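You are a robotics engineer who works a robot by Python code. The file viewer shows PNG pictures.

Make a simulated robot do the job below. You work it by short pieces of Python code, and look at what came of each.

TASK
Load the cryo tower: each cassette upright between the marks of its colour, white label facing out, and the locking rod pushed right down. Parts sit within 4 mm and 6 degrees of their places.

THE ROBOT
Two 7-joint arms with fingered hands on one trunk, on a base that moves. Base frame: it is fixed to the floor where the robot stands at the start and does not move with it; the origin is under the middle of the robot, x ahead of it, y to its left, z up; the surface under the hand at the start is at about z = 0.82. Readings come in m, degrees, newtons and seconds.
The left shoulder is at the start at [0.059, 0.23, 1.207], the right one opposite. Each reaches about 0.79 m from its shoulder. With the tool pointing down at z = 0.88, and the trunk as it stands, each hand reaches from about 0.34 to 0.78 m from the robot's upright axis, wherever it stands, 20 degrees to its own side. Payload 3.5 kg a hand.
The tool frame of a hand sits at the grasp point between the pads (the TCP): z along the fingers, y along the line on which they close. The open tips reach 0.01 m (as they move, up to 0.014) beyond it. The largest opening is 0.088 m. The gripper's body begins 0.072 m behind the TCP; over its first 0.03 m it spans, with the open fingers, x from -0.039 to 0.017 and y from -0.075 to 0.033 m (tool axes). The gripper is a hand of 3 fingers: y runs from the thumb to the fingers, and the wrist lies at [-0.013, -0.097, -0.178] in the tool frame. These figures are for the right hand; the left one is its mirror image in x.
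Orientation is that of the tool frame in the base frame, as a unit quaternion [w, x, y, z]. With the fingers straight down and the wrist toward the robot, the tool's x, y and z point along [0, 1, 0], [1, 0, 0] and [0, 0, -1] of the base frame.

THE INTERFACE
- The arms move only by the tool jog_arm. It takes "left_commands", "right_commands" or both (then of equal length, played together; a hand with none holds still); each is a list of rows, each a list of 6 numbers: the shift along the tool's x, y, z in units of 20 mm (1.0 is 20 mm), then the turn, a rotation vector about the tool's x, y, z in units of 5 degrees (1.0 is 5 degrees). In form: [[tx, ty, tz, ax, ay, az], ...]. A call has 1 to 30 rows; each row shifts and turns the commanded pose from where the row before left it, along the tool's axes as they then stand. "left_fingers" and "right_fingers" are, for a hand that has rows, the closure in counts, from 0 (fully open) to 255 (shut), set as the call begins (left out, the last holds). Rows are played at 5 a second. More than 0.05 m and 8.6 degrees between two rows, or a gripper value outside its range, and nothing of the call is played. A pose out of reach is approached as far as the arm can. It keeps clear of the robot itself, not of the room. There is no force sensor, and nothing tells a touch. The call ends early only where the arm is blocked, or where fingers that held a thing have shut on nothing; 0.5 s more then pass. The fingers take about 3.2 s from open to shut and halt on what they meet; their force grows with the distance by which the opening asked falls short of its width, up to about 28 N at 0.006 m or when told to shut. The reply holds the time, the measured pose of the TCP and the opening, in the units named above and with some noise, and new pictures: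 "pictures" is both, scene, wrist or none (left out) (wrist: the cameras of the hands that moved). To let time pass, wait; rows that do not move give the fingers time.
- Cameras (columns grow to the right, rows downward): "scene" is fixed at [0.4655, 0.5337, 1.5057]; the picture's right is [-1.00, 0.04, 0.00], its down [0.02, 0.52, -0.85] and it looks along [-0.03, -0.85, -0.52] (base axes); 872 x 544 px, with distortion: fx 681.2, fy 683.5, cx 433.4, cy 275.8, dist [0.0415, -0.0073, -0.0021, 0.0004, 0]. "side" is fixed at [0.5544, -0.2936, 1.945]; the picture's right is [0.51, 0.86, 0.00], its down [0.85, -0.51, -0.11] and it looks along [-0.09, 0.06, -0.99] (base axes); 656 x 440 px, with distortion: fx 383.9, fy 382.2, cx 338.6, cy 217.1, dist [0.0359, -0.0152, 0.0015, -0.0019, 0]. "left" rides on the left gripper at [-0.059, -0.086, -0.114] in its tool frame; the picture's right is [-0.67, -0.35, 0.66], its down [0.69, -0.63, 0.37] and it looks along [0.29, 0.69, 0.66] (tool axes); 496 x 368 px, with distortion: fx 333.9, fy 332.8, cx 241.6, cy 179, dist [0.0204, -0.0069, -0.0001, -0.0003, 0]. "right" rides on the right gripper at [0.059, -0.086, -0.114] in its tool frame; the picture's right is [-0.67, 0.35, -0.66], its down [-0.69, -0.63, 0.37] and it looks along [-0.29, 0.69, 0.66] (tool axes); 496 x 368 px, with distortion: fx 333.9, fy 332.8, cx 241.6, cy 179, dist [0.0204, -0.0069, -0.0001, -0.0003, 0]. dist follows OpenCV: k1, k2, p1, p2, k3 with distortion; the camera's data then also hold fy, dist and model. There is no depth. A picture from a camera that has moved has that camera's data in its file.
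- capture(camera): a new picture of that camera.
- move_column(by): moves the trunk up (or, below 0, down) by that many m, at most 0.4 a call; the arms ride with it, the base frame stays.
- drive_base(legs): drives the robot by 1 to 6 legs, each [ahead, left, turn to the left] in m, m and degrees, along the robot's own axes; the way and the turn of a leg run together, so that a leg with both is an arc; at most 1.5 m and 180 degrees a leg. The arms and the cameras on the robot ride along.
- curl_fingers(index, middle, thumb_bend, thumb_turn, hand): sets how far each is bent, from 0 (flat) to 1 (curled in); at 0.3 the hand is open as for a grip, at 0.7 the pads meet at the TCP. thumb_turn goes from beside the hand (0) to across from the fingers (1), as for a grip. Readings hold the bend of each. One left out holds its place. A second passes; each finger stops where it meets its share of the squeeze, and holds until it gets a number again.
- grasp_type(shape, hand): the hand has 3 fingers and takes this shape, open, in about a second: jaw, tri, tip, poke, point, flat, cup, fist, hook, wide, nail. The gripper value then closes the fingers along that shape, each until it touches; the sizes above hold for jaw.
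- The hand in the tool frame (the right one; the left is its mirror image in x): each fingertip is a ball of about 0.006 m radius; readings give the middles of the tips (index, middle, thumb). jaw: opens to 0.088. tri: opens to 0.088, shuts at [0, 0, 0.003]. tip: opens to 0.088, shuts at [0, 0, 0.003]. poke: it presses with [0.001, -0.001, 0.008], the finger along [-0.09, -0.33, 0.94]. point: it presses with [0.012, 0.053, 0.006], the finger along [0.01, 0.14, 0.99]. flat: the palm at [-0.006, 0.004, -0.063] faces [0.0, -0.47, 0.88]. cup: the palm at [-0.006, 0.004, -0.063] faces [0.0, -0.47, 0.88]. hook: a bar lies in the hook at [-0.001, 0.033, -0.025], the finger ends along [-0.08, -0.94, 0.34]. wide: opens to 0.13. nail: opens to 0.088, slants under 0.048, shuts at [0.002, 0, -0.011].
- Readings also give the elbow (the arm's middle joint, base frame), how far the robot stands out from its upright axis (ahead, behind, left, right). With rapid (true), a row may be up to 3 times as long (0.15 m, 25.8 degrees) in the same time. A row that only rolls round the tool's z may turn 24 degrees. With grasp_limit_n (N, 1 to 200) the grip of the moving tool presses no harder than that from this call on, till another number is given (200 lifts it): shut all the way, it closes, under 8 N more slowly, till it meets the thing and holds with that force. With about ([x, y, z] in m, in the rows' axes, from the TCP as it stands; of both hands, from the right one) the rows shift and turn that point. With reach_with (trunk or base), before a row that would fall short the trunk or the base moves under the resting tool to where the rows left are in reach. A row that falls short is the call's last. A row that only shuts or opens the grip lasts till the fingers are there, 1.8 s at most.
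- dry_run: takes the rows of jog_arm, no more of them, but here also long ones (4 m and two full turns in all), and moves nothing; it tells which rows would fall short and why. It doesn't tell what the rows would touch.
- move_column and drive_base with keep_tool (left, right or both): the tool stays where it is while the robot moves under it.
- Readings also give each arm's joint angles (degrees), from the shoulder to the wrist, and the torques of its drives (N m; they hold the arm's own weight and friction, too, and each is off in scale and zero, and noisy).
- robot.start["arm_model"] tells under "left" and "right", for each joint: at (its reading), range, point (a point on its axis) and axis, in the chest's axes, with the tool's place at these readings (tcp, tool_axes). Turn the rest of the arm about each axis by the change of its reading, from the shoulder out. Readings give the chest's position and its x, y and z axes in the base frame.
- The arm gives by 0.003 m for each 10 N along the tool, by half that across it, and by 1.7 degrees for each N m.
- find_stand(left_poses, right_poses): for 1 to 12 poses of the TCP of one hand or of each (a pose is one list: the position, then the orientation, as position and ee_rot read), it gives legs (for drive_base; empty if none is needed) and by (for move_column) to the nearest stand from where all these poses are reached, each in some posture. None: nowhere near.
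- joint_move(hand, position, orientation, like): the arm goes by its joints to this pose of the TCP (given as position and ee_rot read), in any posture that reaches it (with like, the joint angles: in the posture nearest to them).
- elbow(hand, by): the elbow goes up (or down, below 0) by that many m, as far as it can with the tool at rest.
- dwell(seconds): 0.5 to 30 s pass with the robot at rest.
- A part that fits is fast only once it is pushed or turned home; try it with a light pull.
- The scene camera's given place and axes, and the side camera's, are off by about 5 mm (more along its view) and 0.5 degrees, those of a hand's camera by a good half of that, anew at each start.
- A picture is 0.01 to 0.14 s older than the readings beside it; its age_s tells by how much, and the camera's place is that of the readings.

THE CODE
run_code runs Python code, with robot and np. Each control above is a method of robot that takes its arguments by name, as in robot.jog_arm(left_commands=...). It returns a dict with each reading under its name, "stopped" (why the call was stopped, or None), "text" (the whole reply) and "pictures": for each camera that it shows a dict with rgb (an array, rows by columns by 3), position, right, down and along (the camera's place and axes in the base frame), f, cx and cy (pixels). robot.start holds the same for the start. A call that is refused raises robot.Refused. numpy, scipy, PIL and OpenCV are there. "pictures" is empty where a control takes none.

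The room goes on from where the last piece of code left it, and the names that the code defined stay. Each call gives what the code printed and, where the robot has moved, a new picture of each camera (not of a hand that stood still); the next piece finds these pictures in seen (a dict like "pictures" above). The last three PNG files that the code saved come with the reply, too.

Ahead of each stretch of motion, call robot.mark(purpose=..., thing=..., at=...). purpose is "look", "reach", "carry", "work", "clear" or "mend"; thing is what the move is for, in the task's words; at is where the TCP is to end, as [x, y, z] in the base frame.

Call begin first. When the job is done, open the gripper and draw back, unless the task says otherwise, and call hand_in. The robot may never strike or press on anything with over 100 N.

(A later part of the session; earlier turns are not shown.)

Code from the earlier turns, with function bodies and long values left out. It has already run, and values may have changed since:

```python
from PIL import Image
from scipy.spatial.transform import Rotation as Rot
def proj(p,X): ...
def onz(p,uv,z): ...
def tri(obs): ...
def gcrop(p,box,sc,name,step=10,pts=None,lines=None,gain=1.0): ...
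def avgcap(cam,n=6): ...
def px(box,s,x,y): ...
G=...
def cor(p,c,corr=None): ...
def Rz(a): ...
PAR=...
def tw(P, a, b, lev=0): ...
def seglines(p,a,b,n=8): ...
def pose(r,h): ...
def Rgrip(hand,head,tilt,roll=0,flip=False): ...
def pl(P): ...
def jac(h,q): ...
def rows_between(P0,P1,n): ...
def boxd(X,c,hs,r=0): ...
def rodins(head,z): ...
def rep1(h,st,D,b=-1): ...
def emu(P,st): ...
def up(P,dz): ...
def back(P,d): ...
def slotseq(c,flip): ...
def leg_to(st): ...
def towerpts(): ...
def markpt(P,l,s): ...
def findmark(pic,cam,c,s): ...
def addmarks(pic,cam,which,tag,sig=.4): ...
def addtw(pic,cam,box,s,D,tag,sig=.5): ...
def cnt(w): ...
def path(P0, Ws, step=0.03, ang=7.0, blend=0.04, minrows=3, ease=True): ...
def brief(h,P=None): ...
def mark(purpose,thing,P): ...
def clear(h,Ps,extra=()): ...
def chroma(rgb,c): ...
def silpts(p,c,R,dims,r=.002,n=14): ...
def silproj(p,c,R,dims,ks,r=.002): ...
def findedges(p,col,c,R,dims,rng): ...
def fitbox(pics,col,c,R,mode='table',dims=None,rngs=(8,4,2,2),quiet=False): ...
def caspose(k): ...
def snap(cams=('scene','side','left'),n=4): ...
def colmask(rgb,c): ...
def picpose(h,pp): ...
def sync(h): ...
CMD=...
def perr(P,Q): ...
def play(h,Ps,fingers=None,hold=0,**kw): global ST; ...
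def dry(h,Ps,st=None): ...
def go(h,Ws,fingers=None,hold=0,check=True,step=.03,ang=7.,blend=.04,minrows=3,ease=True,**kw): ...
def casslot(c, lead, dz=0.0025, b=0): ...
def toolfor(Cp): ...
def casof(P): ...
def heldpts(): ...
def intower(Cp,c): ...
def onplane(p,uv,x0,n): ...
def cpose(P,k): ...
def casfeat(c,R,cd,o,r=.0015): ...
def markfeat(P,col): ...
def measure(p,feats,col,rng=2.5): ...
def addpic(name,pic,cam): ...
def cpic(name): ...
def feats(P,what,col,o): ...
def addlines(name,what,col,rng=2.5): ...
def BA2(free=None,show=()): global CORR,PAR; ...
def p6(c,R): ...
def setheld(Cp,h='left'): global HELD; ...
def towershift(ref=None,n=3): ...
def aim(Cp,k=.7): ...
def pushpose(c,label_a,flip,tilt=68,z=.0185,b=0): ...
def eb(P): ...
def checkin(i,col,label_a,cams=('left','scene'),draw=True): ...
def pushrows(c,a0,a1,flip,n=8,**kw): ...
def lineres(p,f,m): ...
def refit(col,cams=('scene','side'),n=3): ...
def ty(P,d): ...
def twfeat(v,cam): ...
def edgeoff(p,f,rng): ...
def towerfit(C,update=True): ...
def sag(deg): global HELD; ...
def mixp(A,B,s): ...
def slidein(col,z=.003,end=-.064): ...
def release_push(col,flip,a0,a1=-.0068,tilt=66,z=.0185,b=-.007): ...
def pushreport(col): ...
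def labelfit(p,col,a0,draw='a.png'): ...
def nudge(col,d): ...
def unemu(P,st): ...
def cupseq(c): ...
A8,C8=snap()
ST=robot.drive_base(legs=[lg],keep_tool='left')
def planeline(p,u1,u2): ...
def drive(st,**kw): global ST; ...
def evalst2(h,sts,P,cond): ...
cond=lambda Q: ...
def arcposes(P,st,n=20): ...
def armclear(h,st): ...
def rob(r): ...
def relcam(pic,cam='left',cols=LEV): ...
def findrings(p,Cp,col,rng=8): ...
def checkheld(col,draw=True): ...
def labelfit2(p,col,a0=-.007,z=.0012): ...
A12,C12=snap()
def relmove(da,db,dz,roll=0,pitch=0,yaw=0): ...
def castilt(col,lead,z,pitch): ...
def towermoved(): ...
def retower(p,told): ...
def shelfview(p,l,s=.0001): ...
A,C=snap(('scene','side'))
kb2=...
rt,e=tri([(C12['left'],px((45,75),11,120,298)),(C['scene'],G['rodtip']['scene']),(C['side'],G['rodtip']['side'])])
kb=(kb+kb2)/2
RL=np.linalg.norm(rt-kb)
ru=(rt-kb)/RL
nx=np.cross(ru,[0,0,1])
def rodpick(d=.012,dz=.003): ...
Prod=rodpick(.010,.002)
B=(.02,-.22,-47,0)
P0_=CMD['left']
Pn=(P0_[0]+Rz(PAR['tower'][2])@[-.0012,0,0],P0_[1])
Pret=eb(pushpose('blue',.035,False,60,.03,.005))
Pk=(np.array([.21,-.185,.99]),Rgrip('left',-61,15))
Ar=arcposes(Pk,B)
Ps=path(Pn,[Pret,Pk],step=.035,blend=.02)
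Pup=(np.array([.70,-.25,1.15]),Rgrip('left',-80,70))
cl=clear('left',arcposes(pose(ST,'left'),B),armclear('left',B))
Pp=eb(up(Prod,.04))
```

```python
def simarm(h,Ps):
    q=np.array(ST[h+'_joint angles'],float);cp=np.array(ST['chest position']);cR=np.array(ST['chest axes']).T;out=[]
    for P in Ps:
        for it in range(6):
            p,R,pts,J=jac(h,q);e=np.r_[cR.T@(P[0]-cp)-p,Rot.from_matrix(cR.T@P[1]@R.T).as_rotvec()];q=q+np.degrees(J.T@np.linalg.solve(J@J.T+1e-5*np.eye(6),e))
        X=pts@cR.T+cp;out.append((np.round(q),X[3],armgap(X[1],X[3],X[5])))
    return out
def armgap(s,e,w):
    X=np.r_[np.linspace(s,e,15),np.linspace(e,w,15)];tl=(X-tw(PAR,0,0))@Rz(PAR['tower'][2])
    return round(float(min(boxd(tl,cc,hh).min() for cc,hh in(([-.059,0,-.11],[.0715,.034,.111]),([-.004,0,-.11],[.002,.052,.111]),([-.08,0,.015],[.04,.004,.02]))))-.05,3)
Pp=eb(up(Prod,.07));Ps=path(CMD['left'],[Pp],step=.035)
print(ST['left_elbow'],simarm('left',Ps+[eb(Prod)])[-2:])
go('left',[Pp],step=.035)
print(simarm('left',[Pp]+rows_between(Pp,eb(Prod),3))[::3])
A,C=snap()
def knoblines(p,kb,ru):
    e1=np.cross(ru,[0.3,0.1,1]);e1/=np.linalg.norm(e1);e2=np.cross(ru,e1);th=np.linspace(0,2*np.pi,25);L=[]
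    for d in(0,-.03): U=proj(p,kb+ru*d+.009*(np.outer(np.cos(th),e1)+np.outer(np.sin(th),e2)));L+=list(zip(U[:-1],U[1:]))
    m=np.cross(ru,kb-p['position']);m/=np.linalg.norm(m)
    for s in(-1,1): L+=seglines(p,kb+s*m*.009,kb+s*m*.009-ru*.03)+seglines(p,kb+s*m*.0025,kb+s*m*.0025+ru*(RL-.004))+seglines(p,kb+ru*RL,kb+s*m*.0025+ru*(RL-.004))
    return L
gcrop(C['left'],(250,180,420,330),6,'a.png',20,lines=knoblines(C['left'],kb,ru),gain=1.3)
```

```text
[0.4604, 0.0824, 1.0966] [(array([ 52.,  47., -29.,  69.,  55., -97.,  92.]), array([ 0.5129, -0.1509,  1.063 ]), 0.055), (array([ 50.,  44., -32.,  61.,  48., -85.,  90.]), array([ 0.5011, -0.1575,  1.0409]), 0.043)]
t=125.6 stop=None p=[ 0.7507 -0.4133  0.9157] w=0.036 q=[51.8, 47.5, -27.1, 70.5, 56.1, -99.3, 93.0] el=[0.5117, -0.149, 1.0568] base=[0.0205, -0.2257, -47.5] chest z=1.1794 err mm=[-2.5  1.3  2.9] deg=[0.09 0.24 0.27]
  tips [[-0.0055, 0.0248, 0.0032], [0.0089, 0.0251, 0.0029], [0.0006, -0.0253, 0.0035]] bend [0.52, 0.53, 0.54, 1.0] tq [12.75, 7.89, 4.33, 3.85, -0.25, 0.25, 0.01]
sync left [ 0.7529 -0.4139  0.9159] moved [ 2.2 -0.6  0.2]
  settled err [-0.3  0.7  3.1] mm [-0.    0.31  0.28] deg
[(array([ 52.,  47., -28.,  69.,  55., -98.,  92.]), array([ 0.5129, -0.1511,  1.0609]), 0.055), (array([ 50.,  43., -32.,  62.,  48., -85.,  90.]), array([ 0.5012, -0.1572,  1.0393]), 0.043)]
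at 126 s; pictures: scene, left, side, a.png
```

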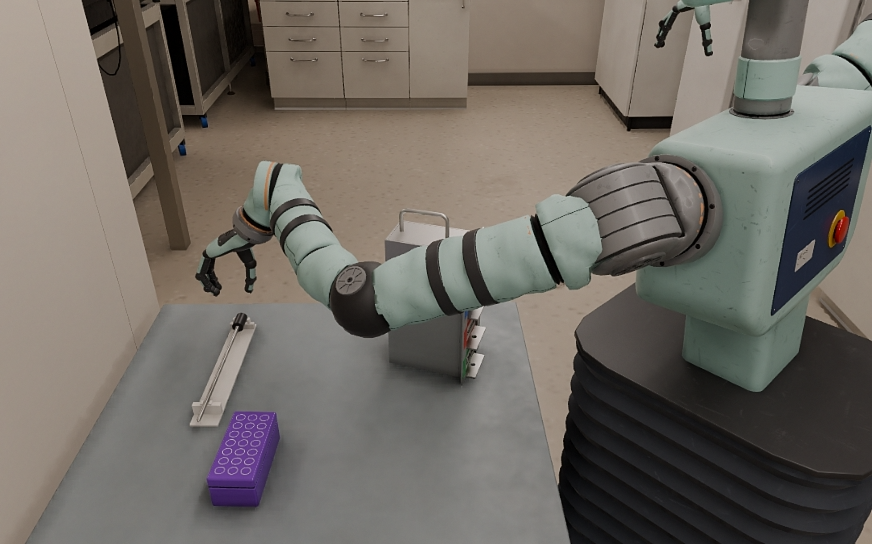

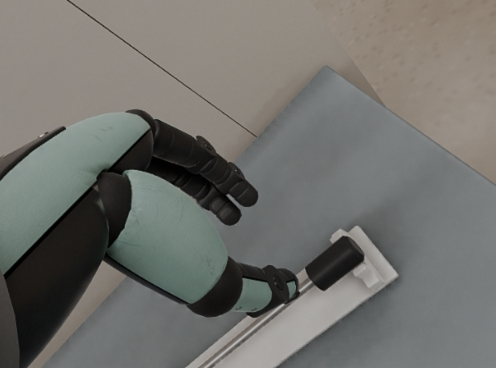

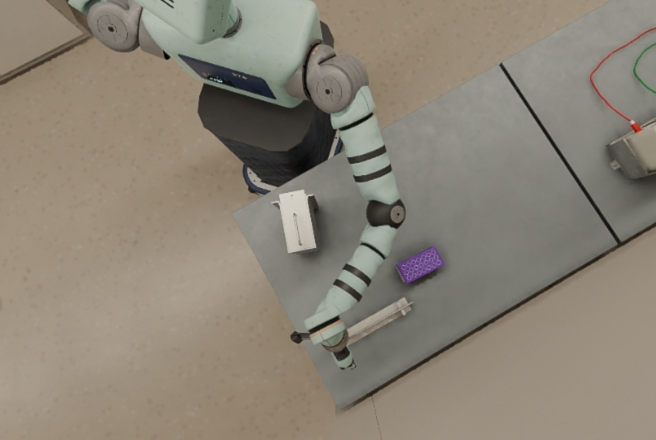

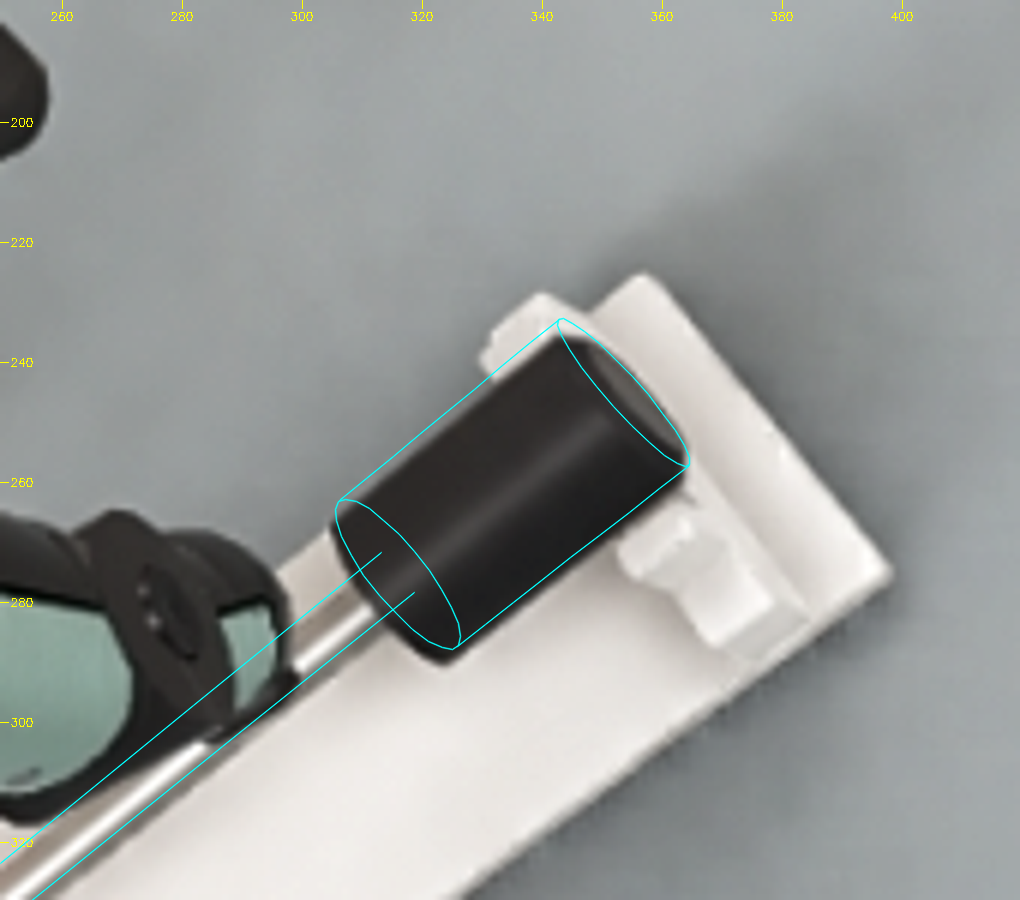

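```python
EB=np.array([.0005,.0007,.0025]);Prod=rodpick(.0095,.002);Prod=(Prod[0]+[-.0004,0,0],Prod[1])
go('left',[eb(Prod)],step=.018)
A,C=snap();p,R=pose(ST,'left');tips=[p+R@t for t in ST['left_fingertips']]
print([np.round((t-kb)@np.array([-ru,nx,[0,0,1]]).T*1000,1) for t in tips])
gcrop(C['left'],(190,170,340,320),7,'a.png',20,lines=knoblines(C['left'],kb,ru),pts=proj(C['left'],tips),gain=1.7)
gcrop(C['scene'],(205,290,275,345),14,'b.png',10,lines=knoblines(C['scene'],kb,ru),pts=proj(C['scene'],tips),gain=1.7)
```

```text
t=127.0 stop=None p=[ 0.7536 -0.4127  0.8415] w=0.036 q=[48.9, 43.6, -30.6, 62.7, 47.8, -86.1, 90.1] el=[0.502, -0.1537, 1.0373] base=[0.0205, -0.2257, -47.5] chest z=1.1794 err mm=[ 0.3  1.3 -0.3] deg=[-0.08  0.24  0.27]
  tips [[-0.0055, 0.0248, 0.0032], [0.0089, 0.0251, 0.0029], [0.0006, -0.0253, 0.0035]] bend [0.52, 0.53, 0.54, 1.0] tq [12.23, 8.62, 4.21, 4.47, -0.22, 0.2, 0.06]
sync left [ 0.7545 -0.4123  0.8431] moved [0.9 0.4 1.6]
  settled err [1.2 1.7 1.3] mm [-0.08  0.18  0.16] deg
[array([14. , 25. , -2.4]), array([-0.4, 25.3, -2.1]), array([  8. , -25.1,  -2.6])]
at 127 s; pictures: scene, left, side, a.png, b.png
```

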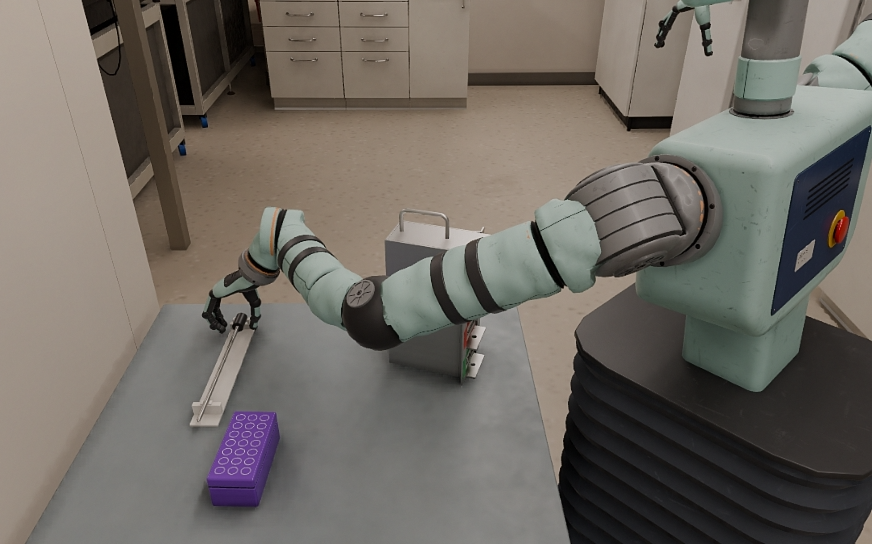

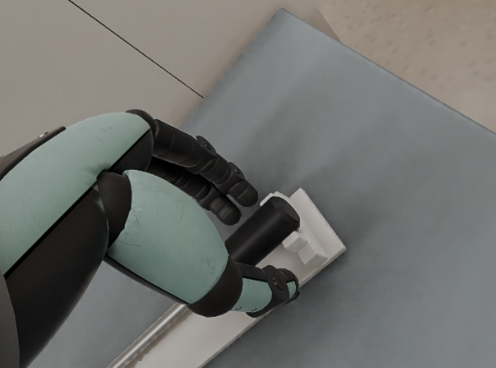

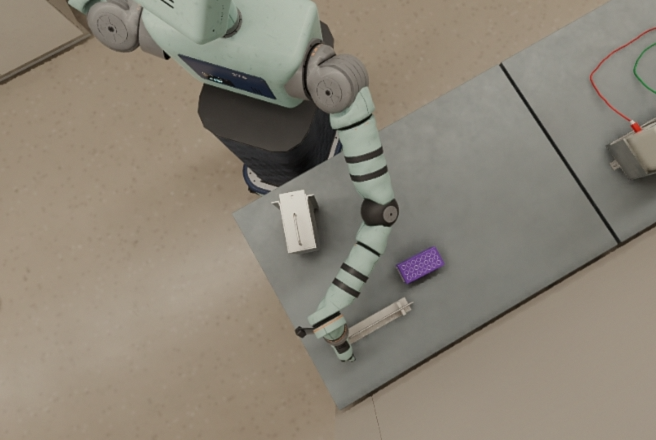

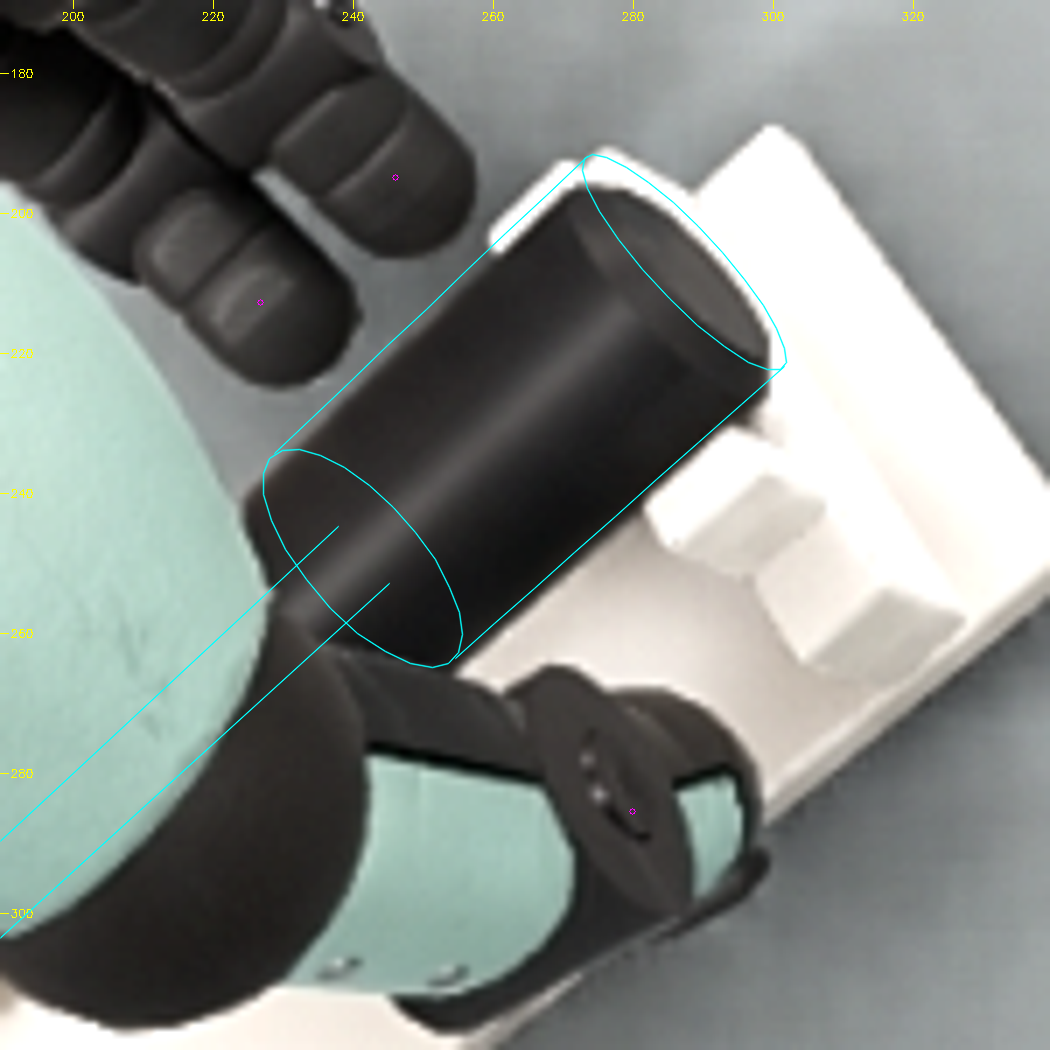

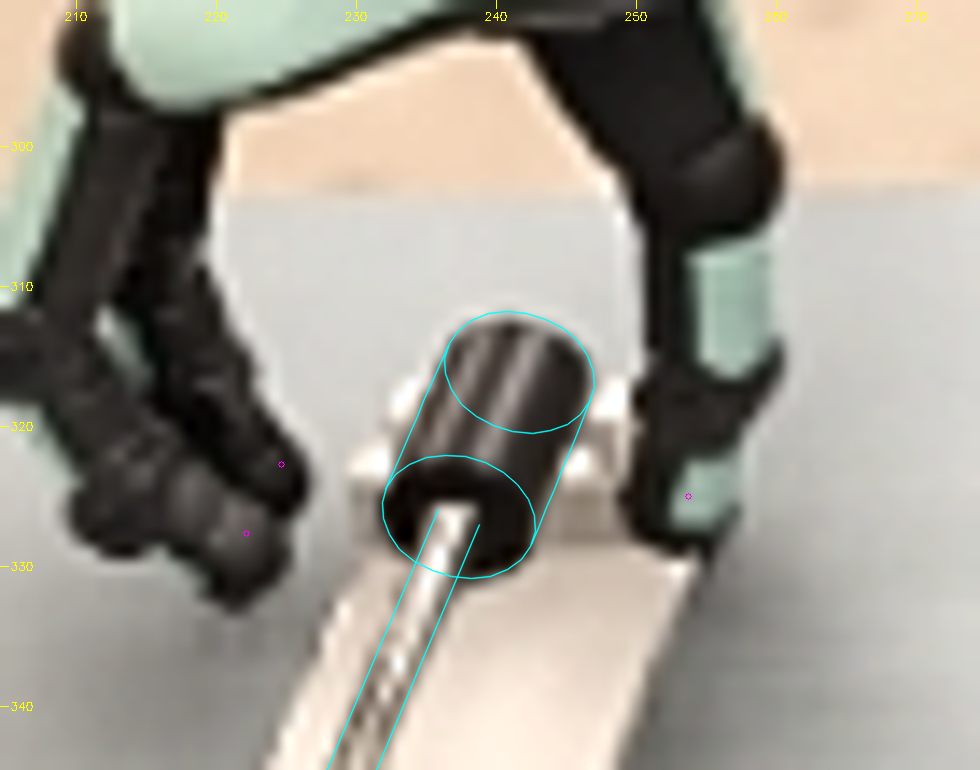

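```python
Q=(CMD['left'][0]+ru*.0006+[0,0,.001],CMD['left'][1])
play('left',[Q],fingers=255,hold=7,grasp_limit_n=20)
A,C=snap();p,R=pose(ST,'left');tips=[p+R@t for t in ST['left_fingertips']]
print([np.round((t-kb)@np.array([-ru,nx,[0,0,1]]).T*1000,1) for t in tips])
gcrop(C['left'],(190,170,340,320),7,'a.png',20,lines=knoblines(C['left'],kb,ru),pts=proj(C['left'],tips),gain=1.7)
gcrop(C['scene'],(180,290,275,435),7,'b.png',10,lines=knoblines(C['scene'],kb,ru),pts=proj(C['scene'],tips),gain=1.3)
```

```text
t=129.0 stop=None p=[ 0.7551 -0.4129  0.8429] w=0.0097 q=[49.0, 43.7, -30.5, 62.7, 47.9, -86.2, 90.0] el=[0.502, -0.1537, 1.0373] base=[0.0205, -0.2257, -47.5] chest z=1.1794 err mm=[1.8 0.5 0.1] deg=[-0.08  0.24  0.27]
  tips [[-0.0036, 0.0114, 0.0036], [0.0087, 0.0126, 0.0038], [-0.0008, -0.0084, 0.0021]] bend [0.65, 0.64, 0.67, 1.0] tq [12.73, 8.32, 4.08, 3.99, -0.23, 0.27, -0.02]
sync left [ 0.755  -0.4126  0.8449] moved [-0.1  0.3  2. ]
  settled err [1.7 0.7 2.1] mm [-0.09  0.14  0.22] deg
[array([12.4, 12.2, -1. ]), array([ 0.1, 13.3, -1.3]), array([ 9.7, -7.6,  0.5])]
at 129 s; pictures: scene, left, side, a.png, b.png
```

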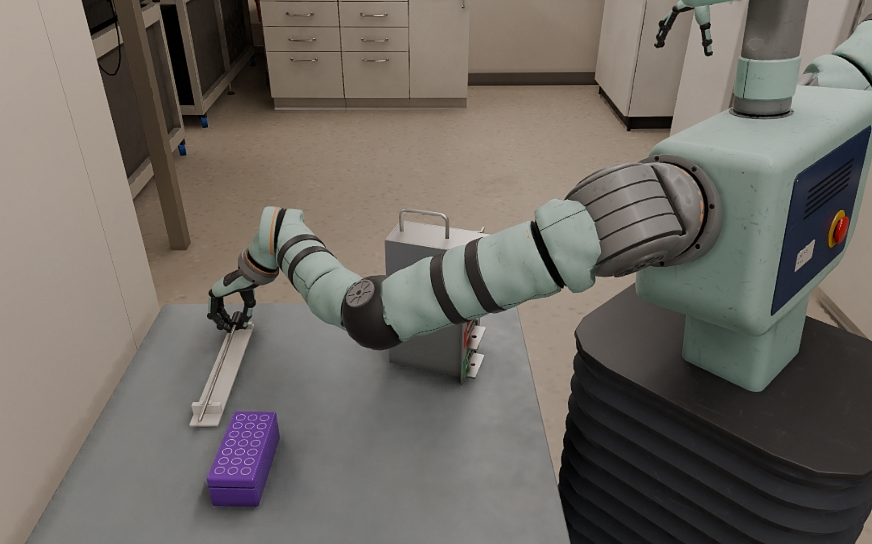

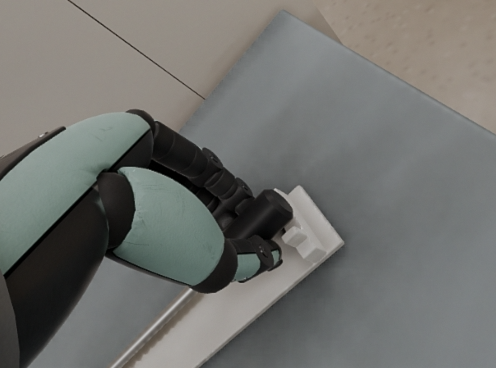

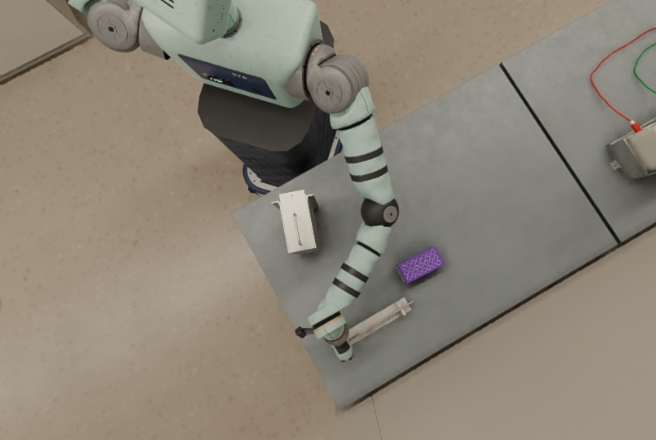

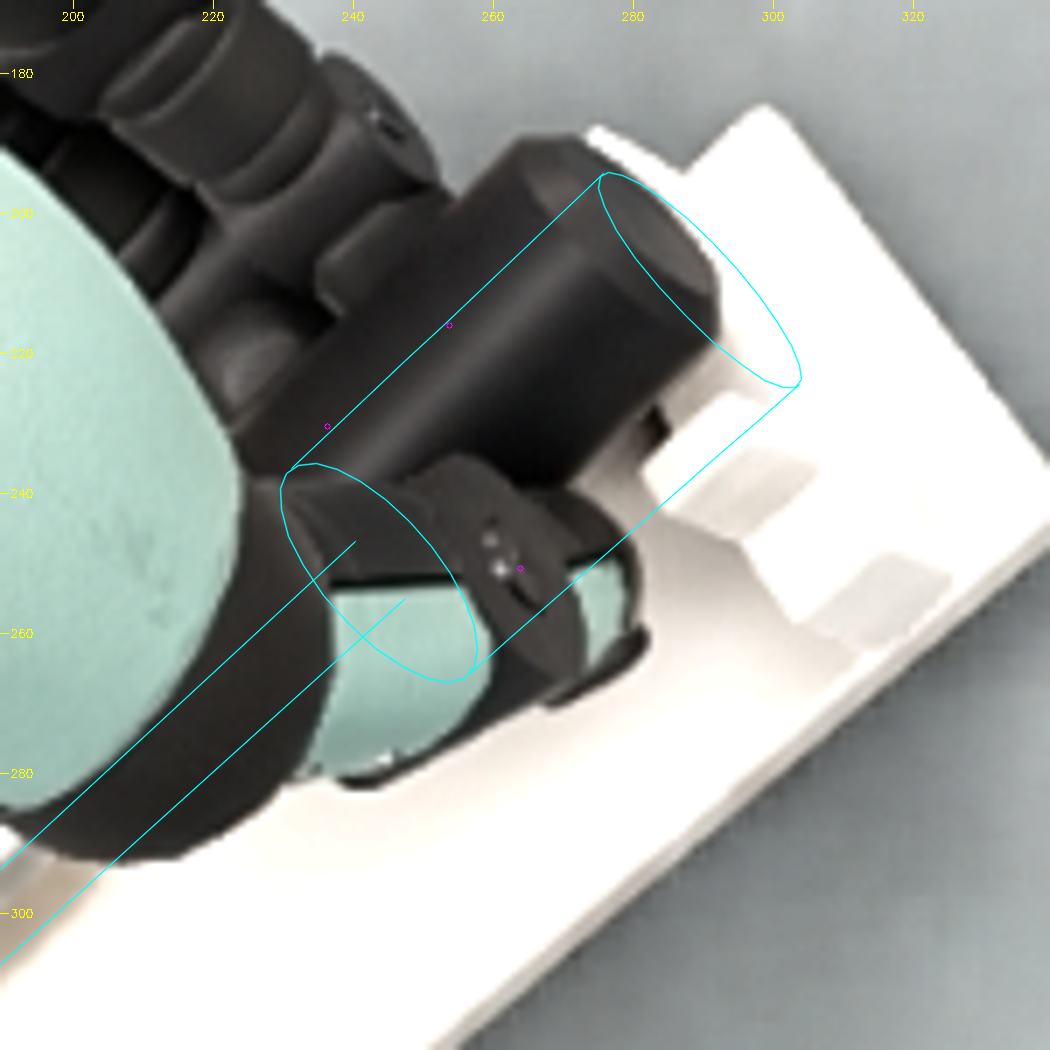

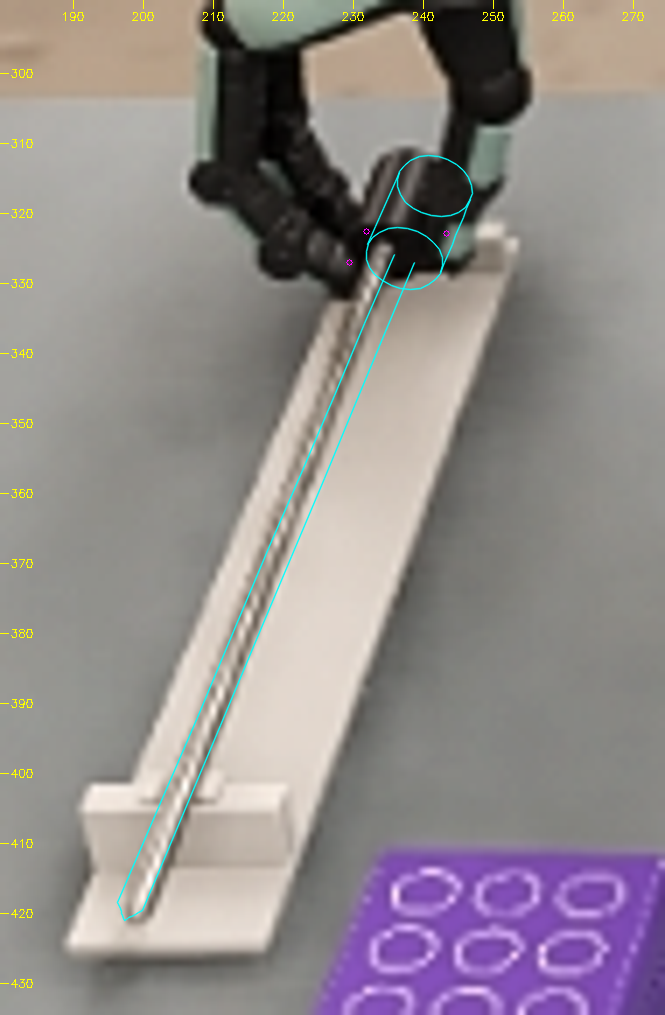

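```python
Lg0=A['left']
Q=up(CMD['left'],.025)
mark('carry','locking rod',rodins(-45,.02))
go('left',[Q],step=.008)
A,C=snap();p,R=pose(ST,'left')
Image.fromarray(np.clip(np.hstack([Lg0['rgb'][150:368,100:320],A['left']['rgb'][150:368,100:320]])*1.7,0,255).astype(np.uint8)).resize((1320,654),Image.BICUBIC).save('a.png')
gcrop(C['scene'],(175,275,275,435),7,'b.png',10,lines=knoblines(C['scene'],kb+[0,0,.025],ru),gain=1.3)
```

```text
t=130.4 stop=None p=[ 0.7553 -0.4119  0.8677] w=0.0032 q=[49.6, 45.0, -28.7, 65.7, 50.3, -90.8, 90.6] el=[0.5064, -0.1525, 1.0433] base=[0.0205, -0.2257, -47.5] chest z=1.1794 err mm=[ 2.   1.5 -0.1] deg=[-0.08  0.24  0.27]
  tips [[-0.0033, 0.0085, 0.0018], [0.009, 0.0026, 0.0011], [0.0006, 0.002, -0.0011]] bend [0.7, 0.72, 0.75, 1.0] tq [12.8, 8.83, 3.85, 3.7, -0.28, 0.23, -0.02]
sync left [ 0.7568 -0.4116  0.8697] moved [1.5 0.3 2. ]
  settled err [3.4 1.8 1.9] mm [-0.27  0.16  0.2 ] deg
at 130 s; pictures: scene, left, side, a.png, b.png
```

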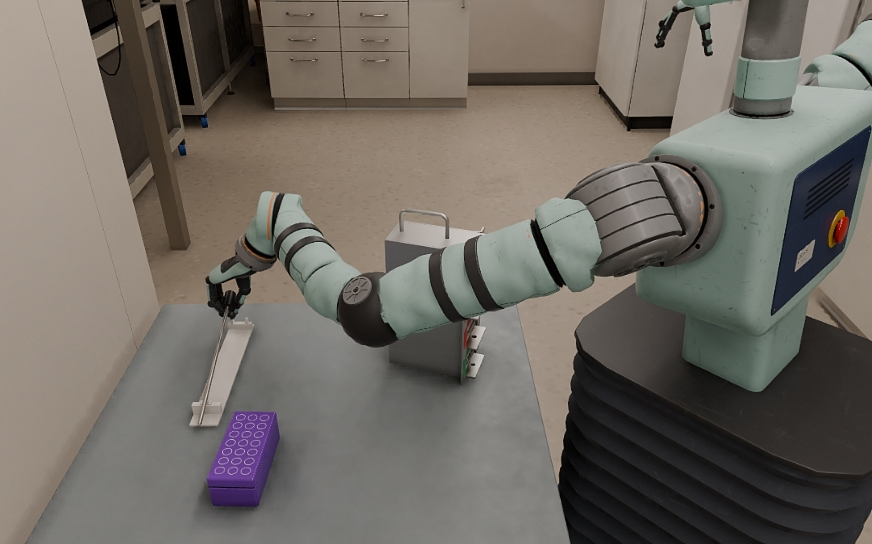

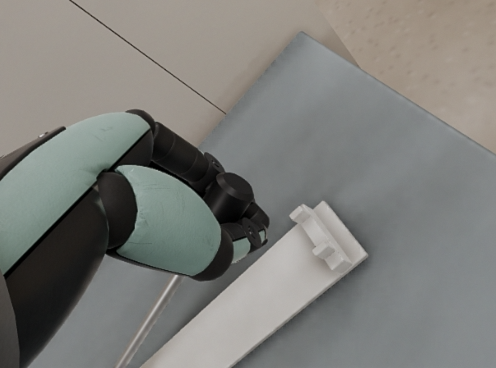

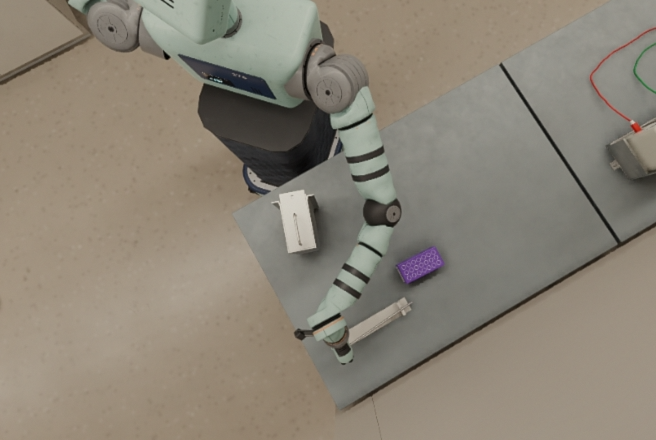

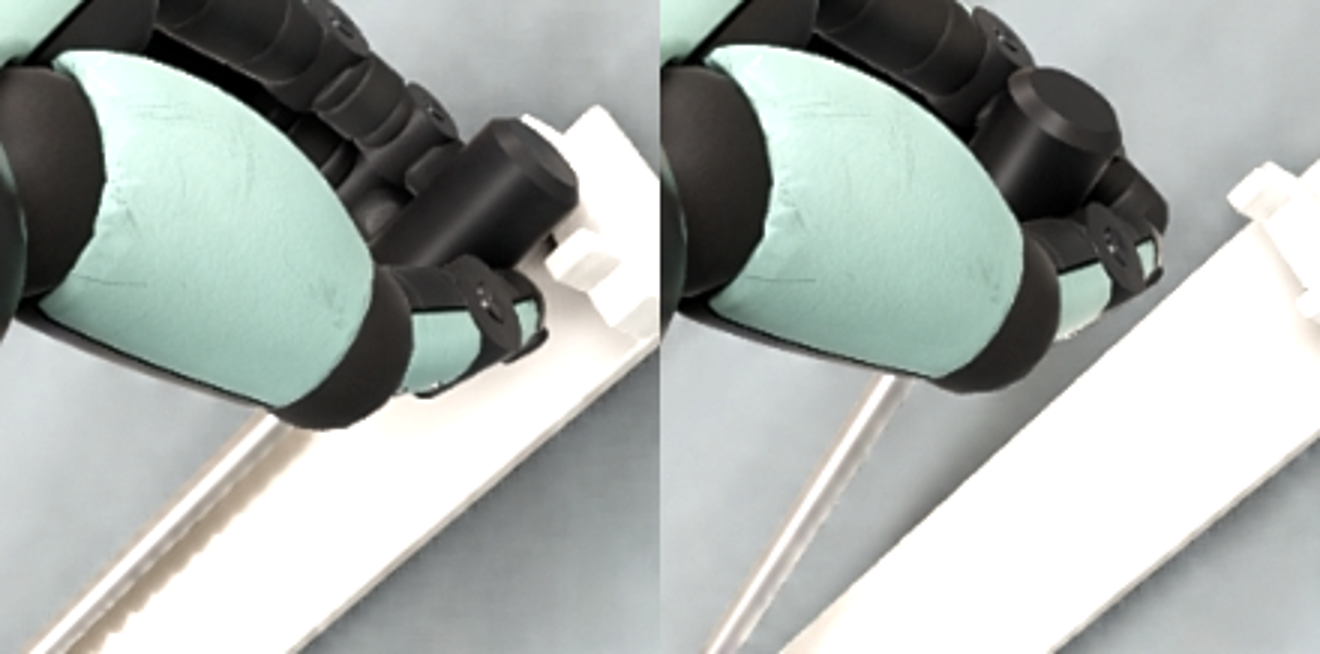

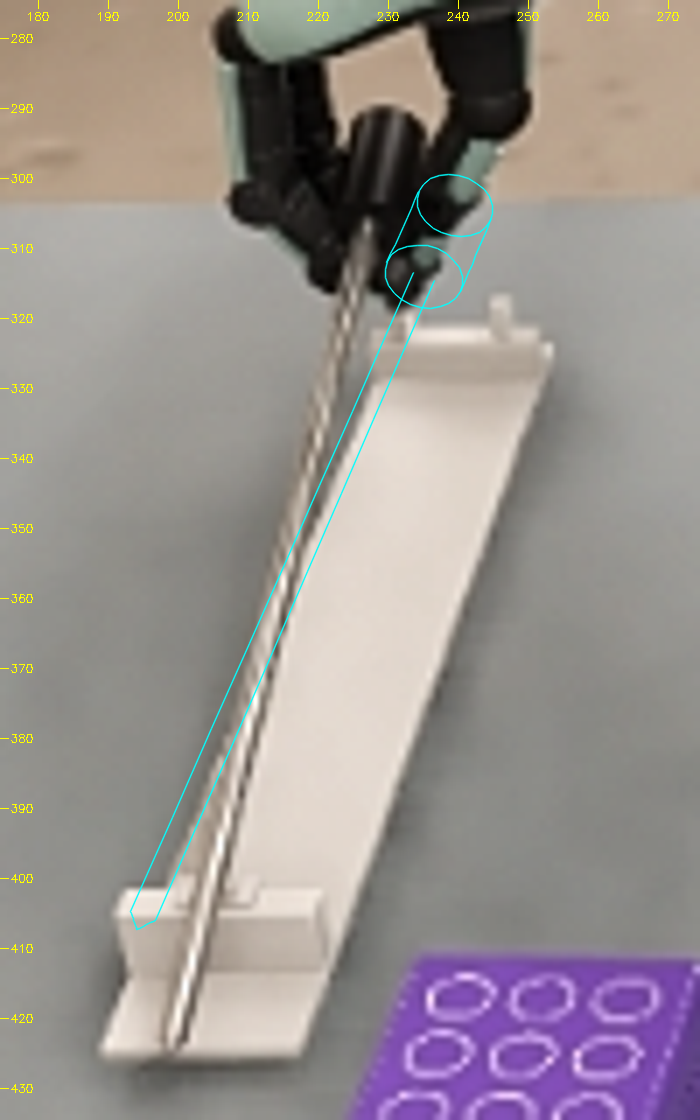

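```python
C15=C
gcrop(C['left'],(195,160,385,290),6,'a.png',10,gain=1.5)
gcrop(C['scene'],(200,280,265,335),16,'b.png',10,gain=1.6)
gcrop(cor(Lg0,'left'),(240,175,355,275),9,'c.png',10,gain=1.15)
```

```text
at 130 s; pictures: a.png, b.png, c.png
```

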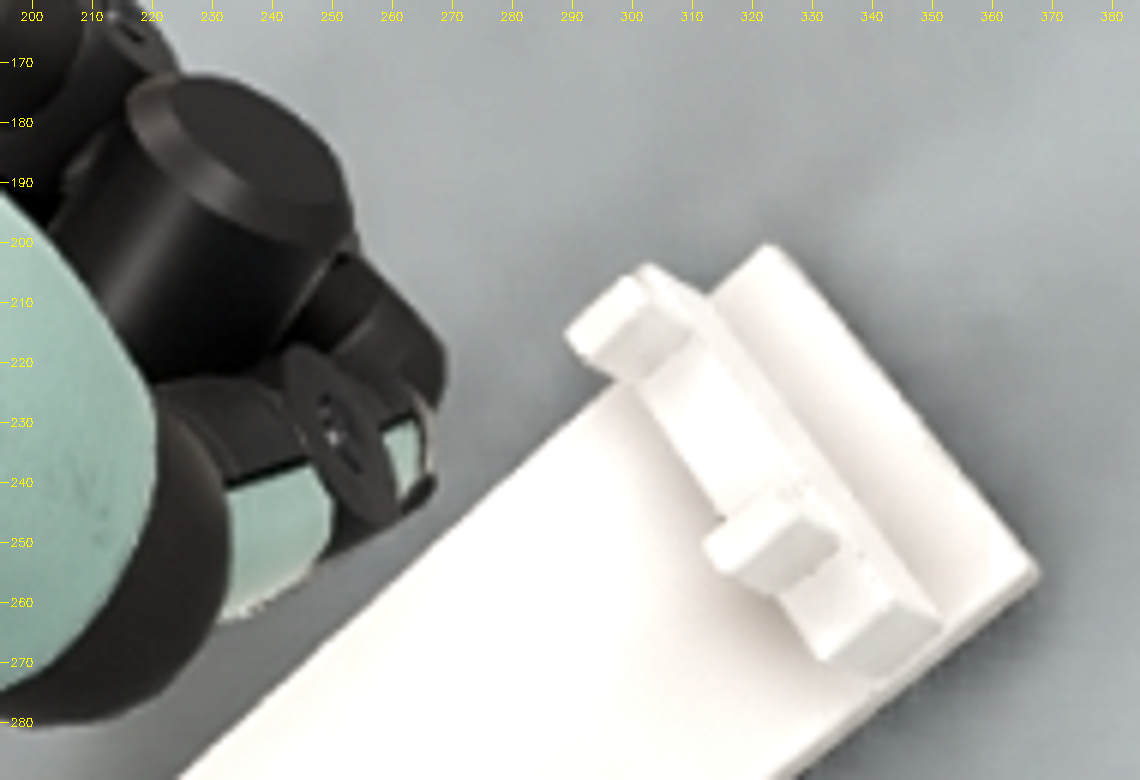

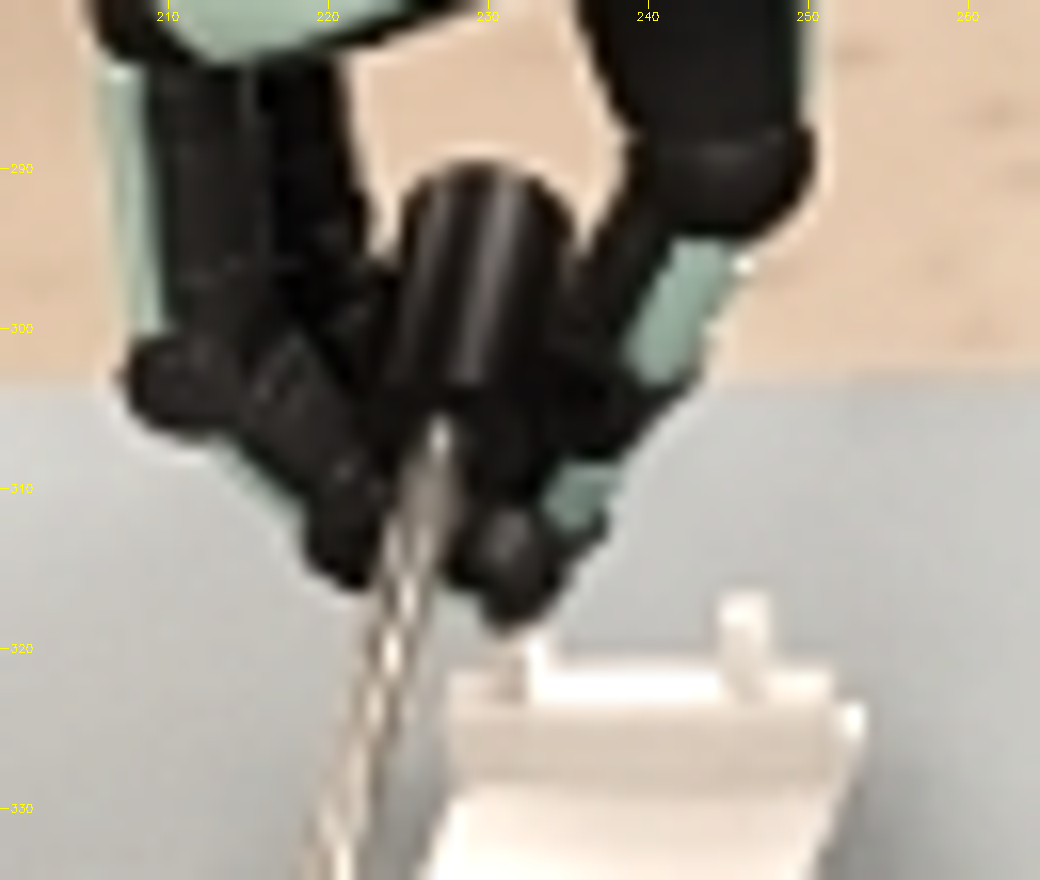

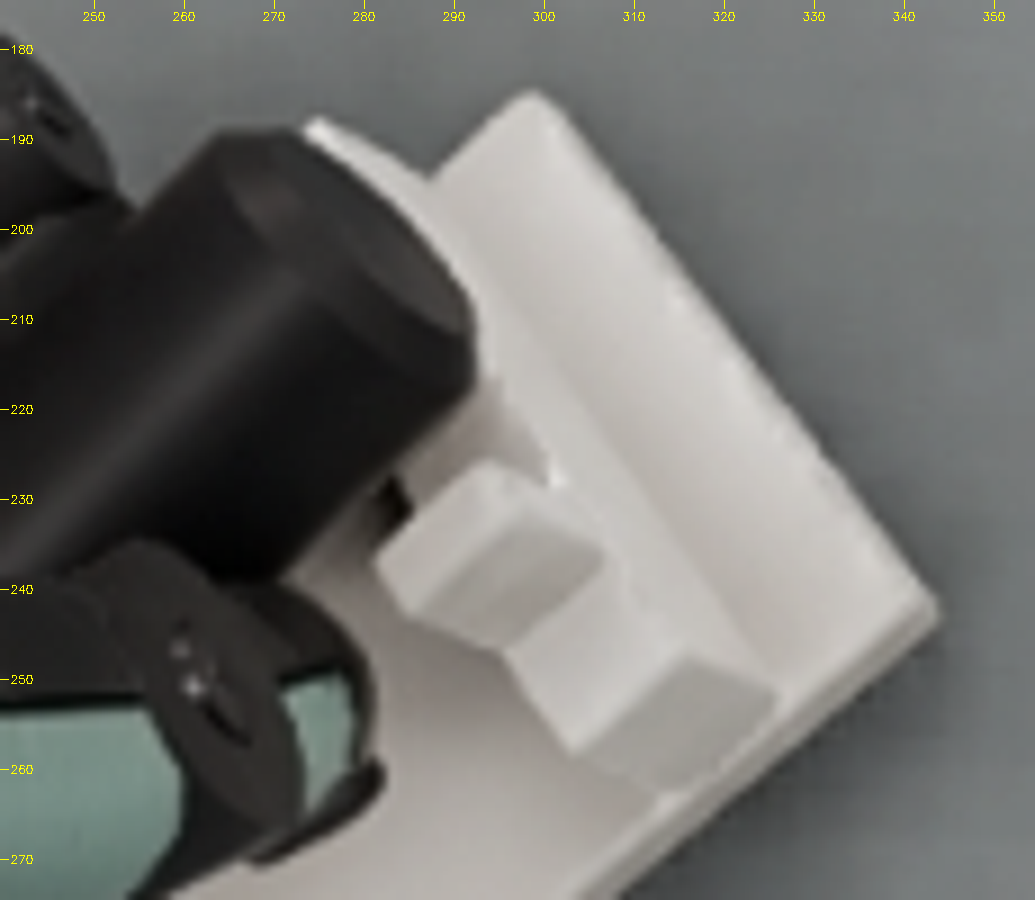

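```python
a_=lambda x,y:px((195,160),6,x,y);b_=lambda x,y:px((200,280),16,x,y)
n_,e=tri([(C['left'],a_(752,538)),(C['scene'],b_(744,607))]);print('near cheek top',n_,e)
f_=onz(C['left'],a_(604,318),n_[2]);print('far cheek',f_,'mid',(n_+f_)/2,np.linalg.norm(n_-f_))
ke,e=tri([(C['left'],a_(258,140)),(C['scene'],b_(490,226))]);print('knob end',ke,e)
print('tray corner',tri([(C['left'],a_(1030,560)),(C['scene'],b_(865,706))]),'block',tri([(C['left'],a_(888,594)),(C['scene'],b_(832,668))]))
p,R=pose(ST,'left');print('tcp',p,'cmd',CMD['left'][0])
print('old saddle mid',kb-ru*.026)
print('rod tip',tri([(C['scene'],px((175,275),7,174,1052)),(C['side'],(412,302))]))
print('thumb nail',tri([(C['left'],a_(432,490)),(C['scene'],b_(560,560))]))
```

```text
near cheek top [ 0.7441 -0.4268  0.8439] [0.0004, 0.0004]
far cheek [ 0.7684 -0.4275  0.8439] mid [ 0.7563 -0.4272  0.8439] 0.024351265477211354
knob end [ 0.7643 -0.428   0.8921] [0.0005, 0.0005]
tray corner (array([ 0.7371, -0.439 ,  0.8226]), [0.0003, 0.0003]) block (array([ 0.7376, -0.4304,  0.8337]), [0.0003, 0.0003])
tcp [ 0.7568 -0.4116  0.8697] cmd [ 0.7533 -0.4134  0.8678]
old saddle mid [ 0.7536 -0.4297  0.8423]
rod tip (array([ 0.7637, -0.1836,  0.832 ]), [0.0009, 0.0009])
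thumb nail (array([ 0.7575, -0.4121,  0.8601]), [0.0009, 0.0009])
at 130 s; pictures: none, as the robot has not moved
```

```python
Q=(CMD['left'][0]+[.001,.0005,-.0275],CMD['left'][1])
mark('mend','locking rod',Q)
go('left',[Q],step=.008)
play('left',[],fingers=cnt(.029),hold=1)
A,C=snap();p,R=pose(ST,'left');tips=[p+R@t for t in ST['left_fingertips']]
kb1=kb+[.0027,.001,0];ru1=(rt-kb1)/np.linalg.norm(rt-kb1)
gcrop(C['left'],(190,170,340,320),7,'a.png',20,lines=knoblines(C['left'],kb1,ru1),pts=proj(C['left'],tips),gain=1.7)
gcrop(C['scene'],(205,290,275,345),14,'b.png',10,lines=knoblines(C['scene'],kb1,ru1),pts=proj(C['scene'],tips),gain=1.7)
gcrop(C['scene'],(175,380,235,435),10,'c.png',10,lines=knoblines(C['scene'],kb1,ru1),gain=1.2)
```

```text
t=131.9 stop=None p=[ 0.7533 -0.4127  0.8396] w=0.0023 q=[48.8, 43.3, -30.1, 62.5, 47.3, -86.2, 89.8] el=[0.4988, -0.1538, 1.0388] base=[0.0205, -0.2257, -47.5] chest z=1.1794 err mm=[-1.   0.2 -0.7] deg=[0.   0.16 0.27]
  tips [[-0.0019, 0.0081, 0.0015], [0.009, 0.0026, 0.0011], [0.0012, 0.004, -0.0012]] bend [0.7, 0.72, 0.76, 1.0] tq [12.82, 8.0, 3.87, 3.69, -0.23, 0.21, 0.09]
sync left [ 0.7539 -0.4118  0.842 ] moved [0.6 0.9 2.4]
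  settled err [-0.4  1.1  1.7] mm [0.03 0.13 0.15] deg
t=133.5 stop=None p=[ 0.7536 -0.4125  0.8393] w=0.0284 q=[48.8, 43.3, -30.1, 62.4, 47.3, -86.0, 89.7] el=[0.4988, -0.1538, 1.0388] base=[0.0205, -0.2257, -47.5] chest z=1.1794 err mm=[-0.7  0.4 -1. ] deg=[-0.08  0.24  0.27]
  tips [[-0.0052, 0.0208, 0.0032], [0.0093, 0.0212, 0.0031], [-0.0002, -0.021, 0.0035]] bend [0.57, 0.57, 0.58, 1.0] tq [13.17, 8.04, 3.71, 3.78, -0.22, 0.3, 0.04]
sync left [ 0.7542 -0.4116  0.8417] moved [0.6 0.9 2.4]
  settled err [-0.2  1.3  1.4] mm [0.01 0.13 0.17] deg
at 134 s; pictures: scene, left, side, a.png, b.png, c.png
```

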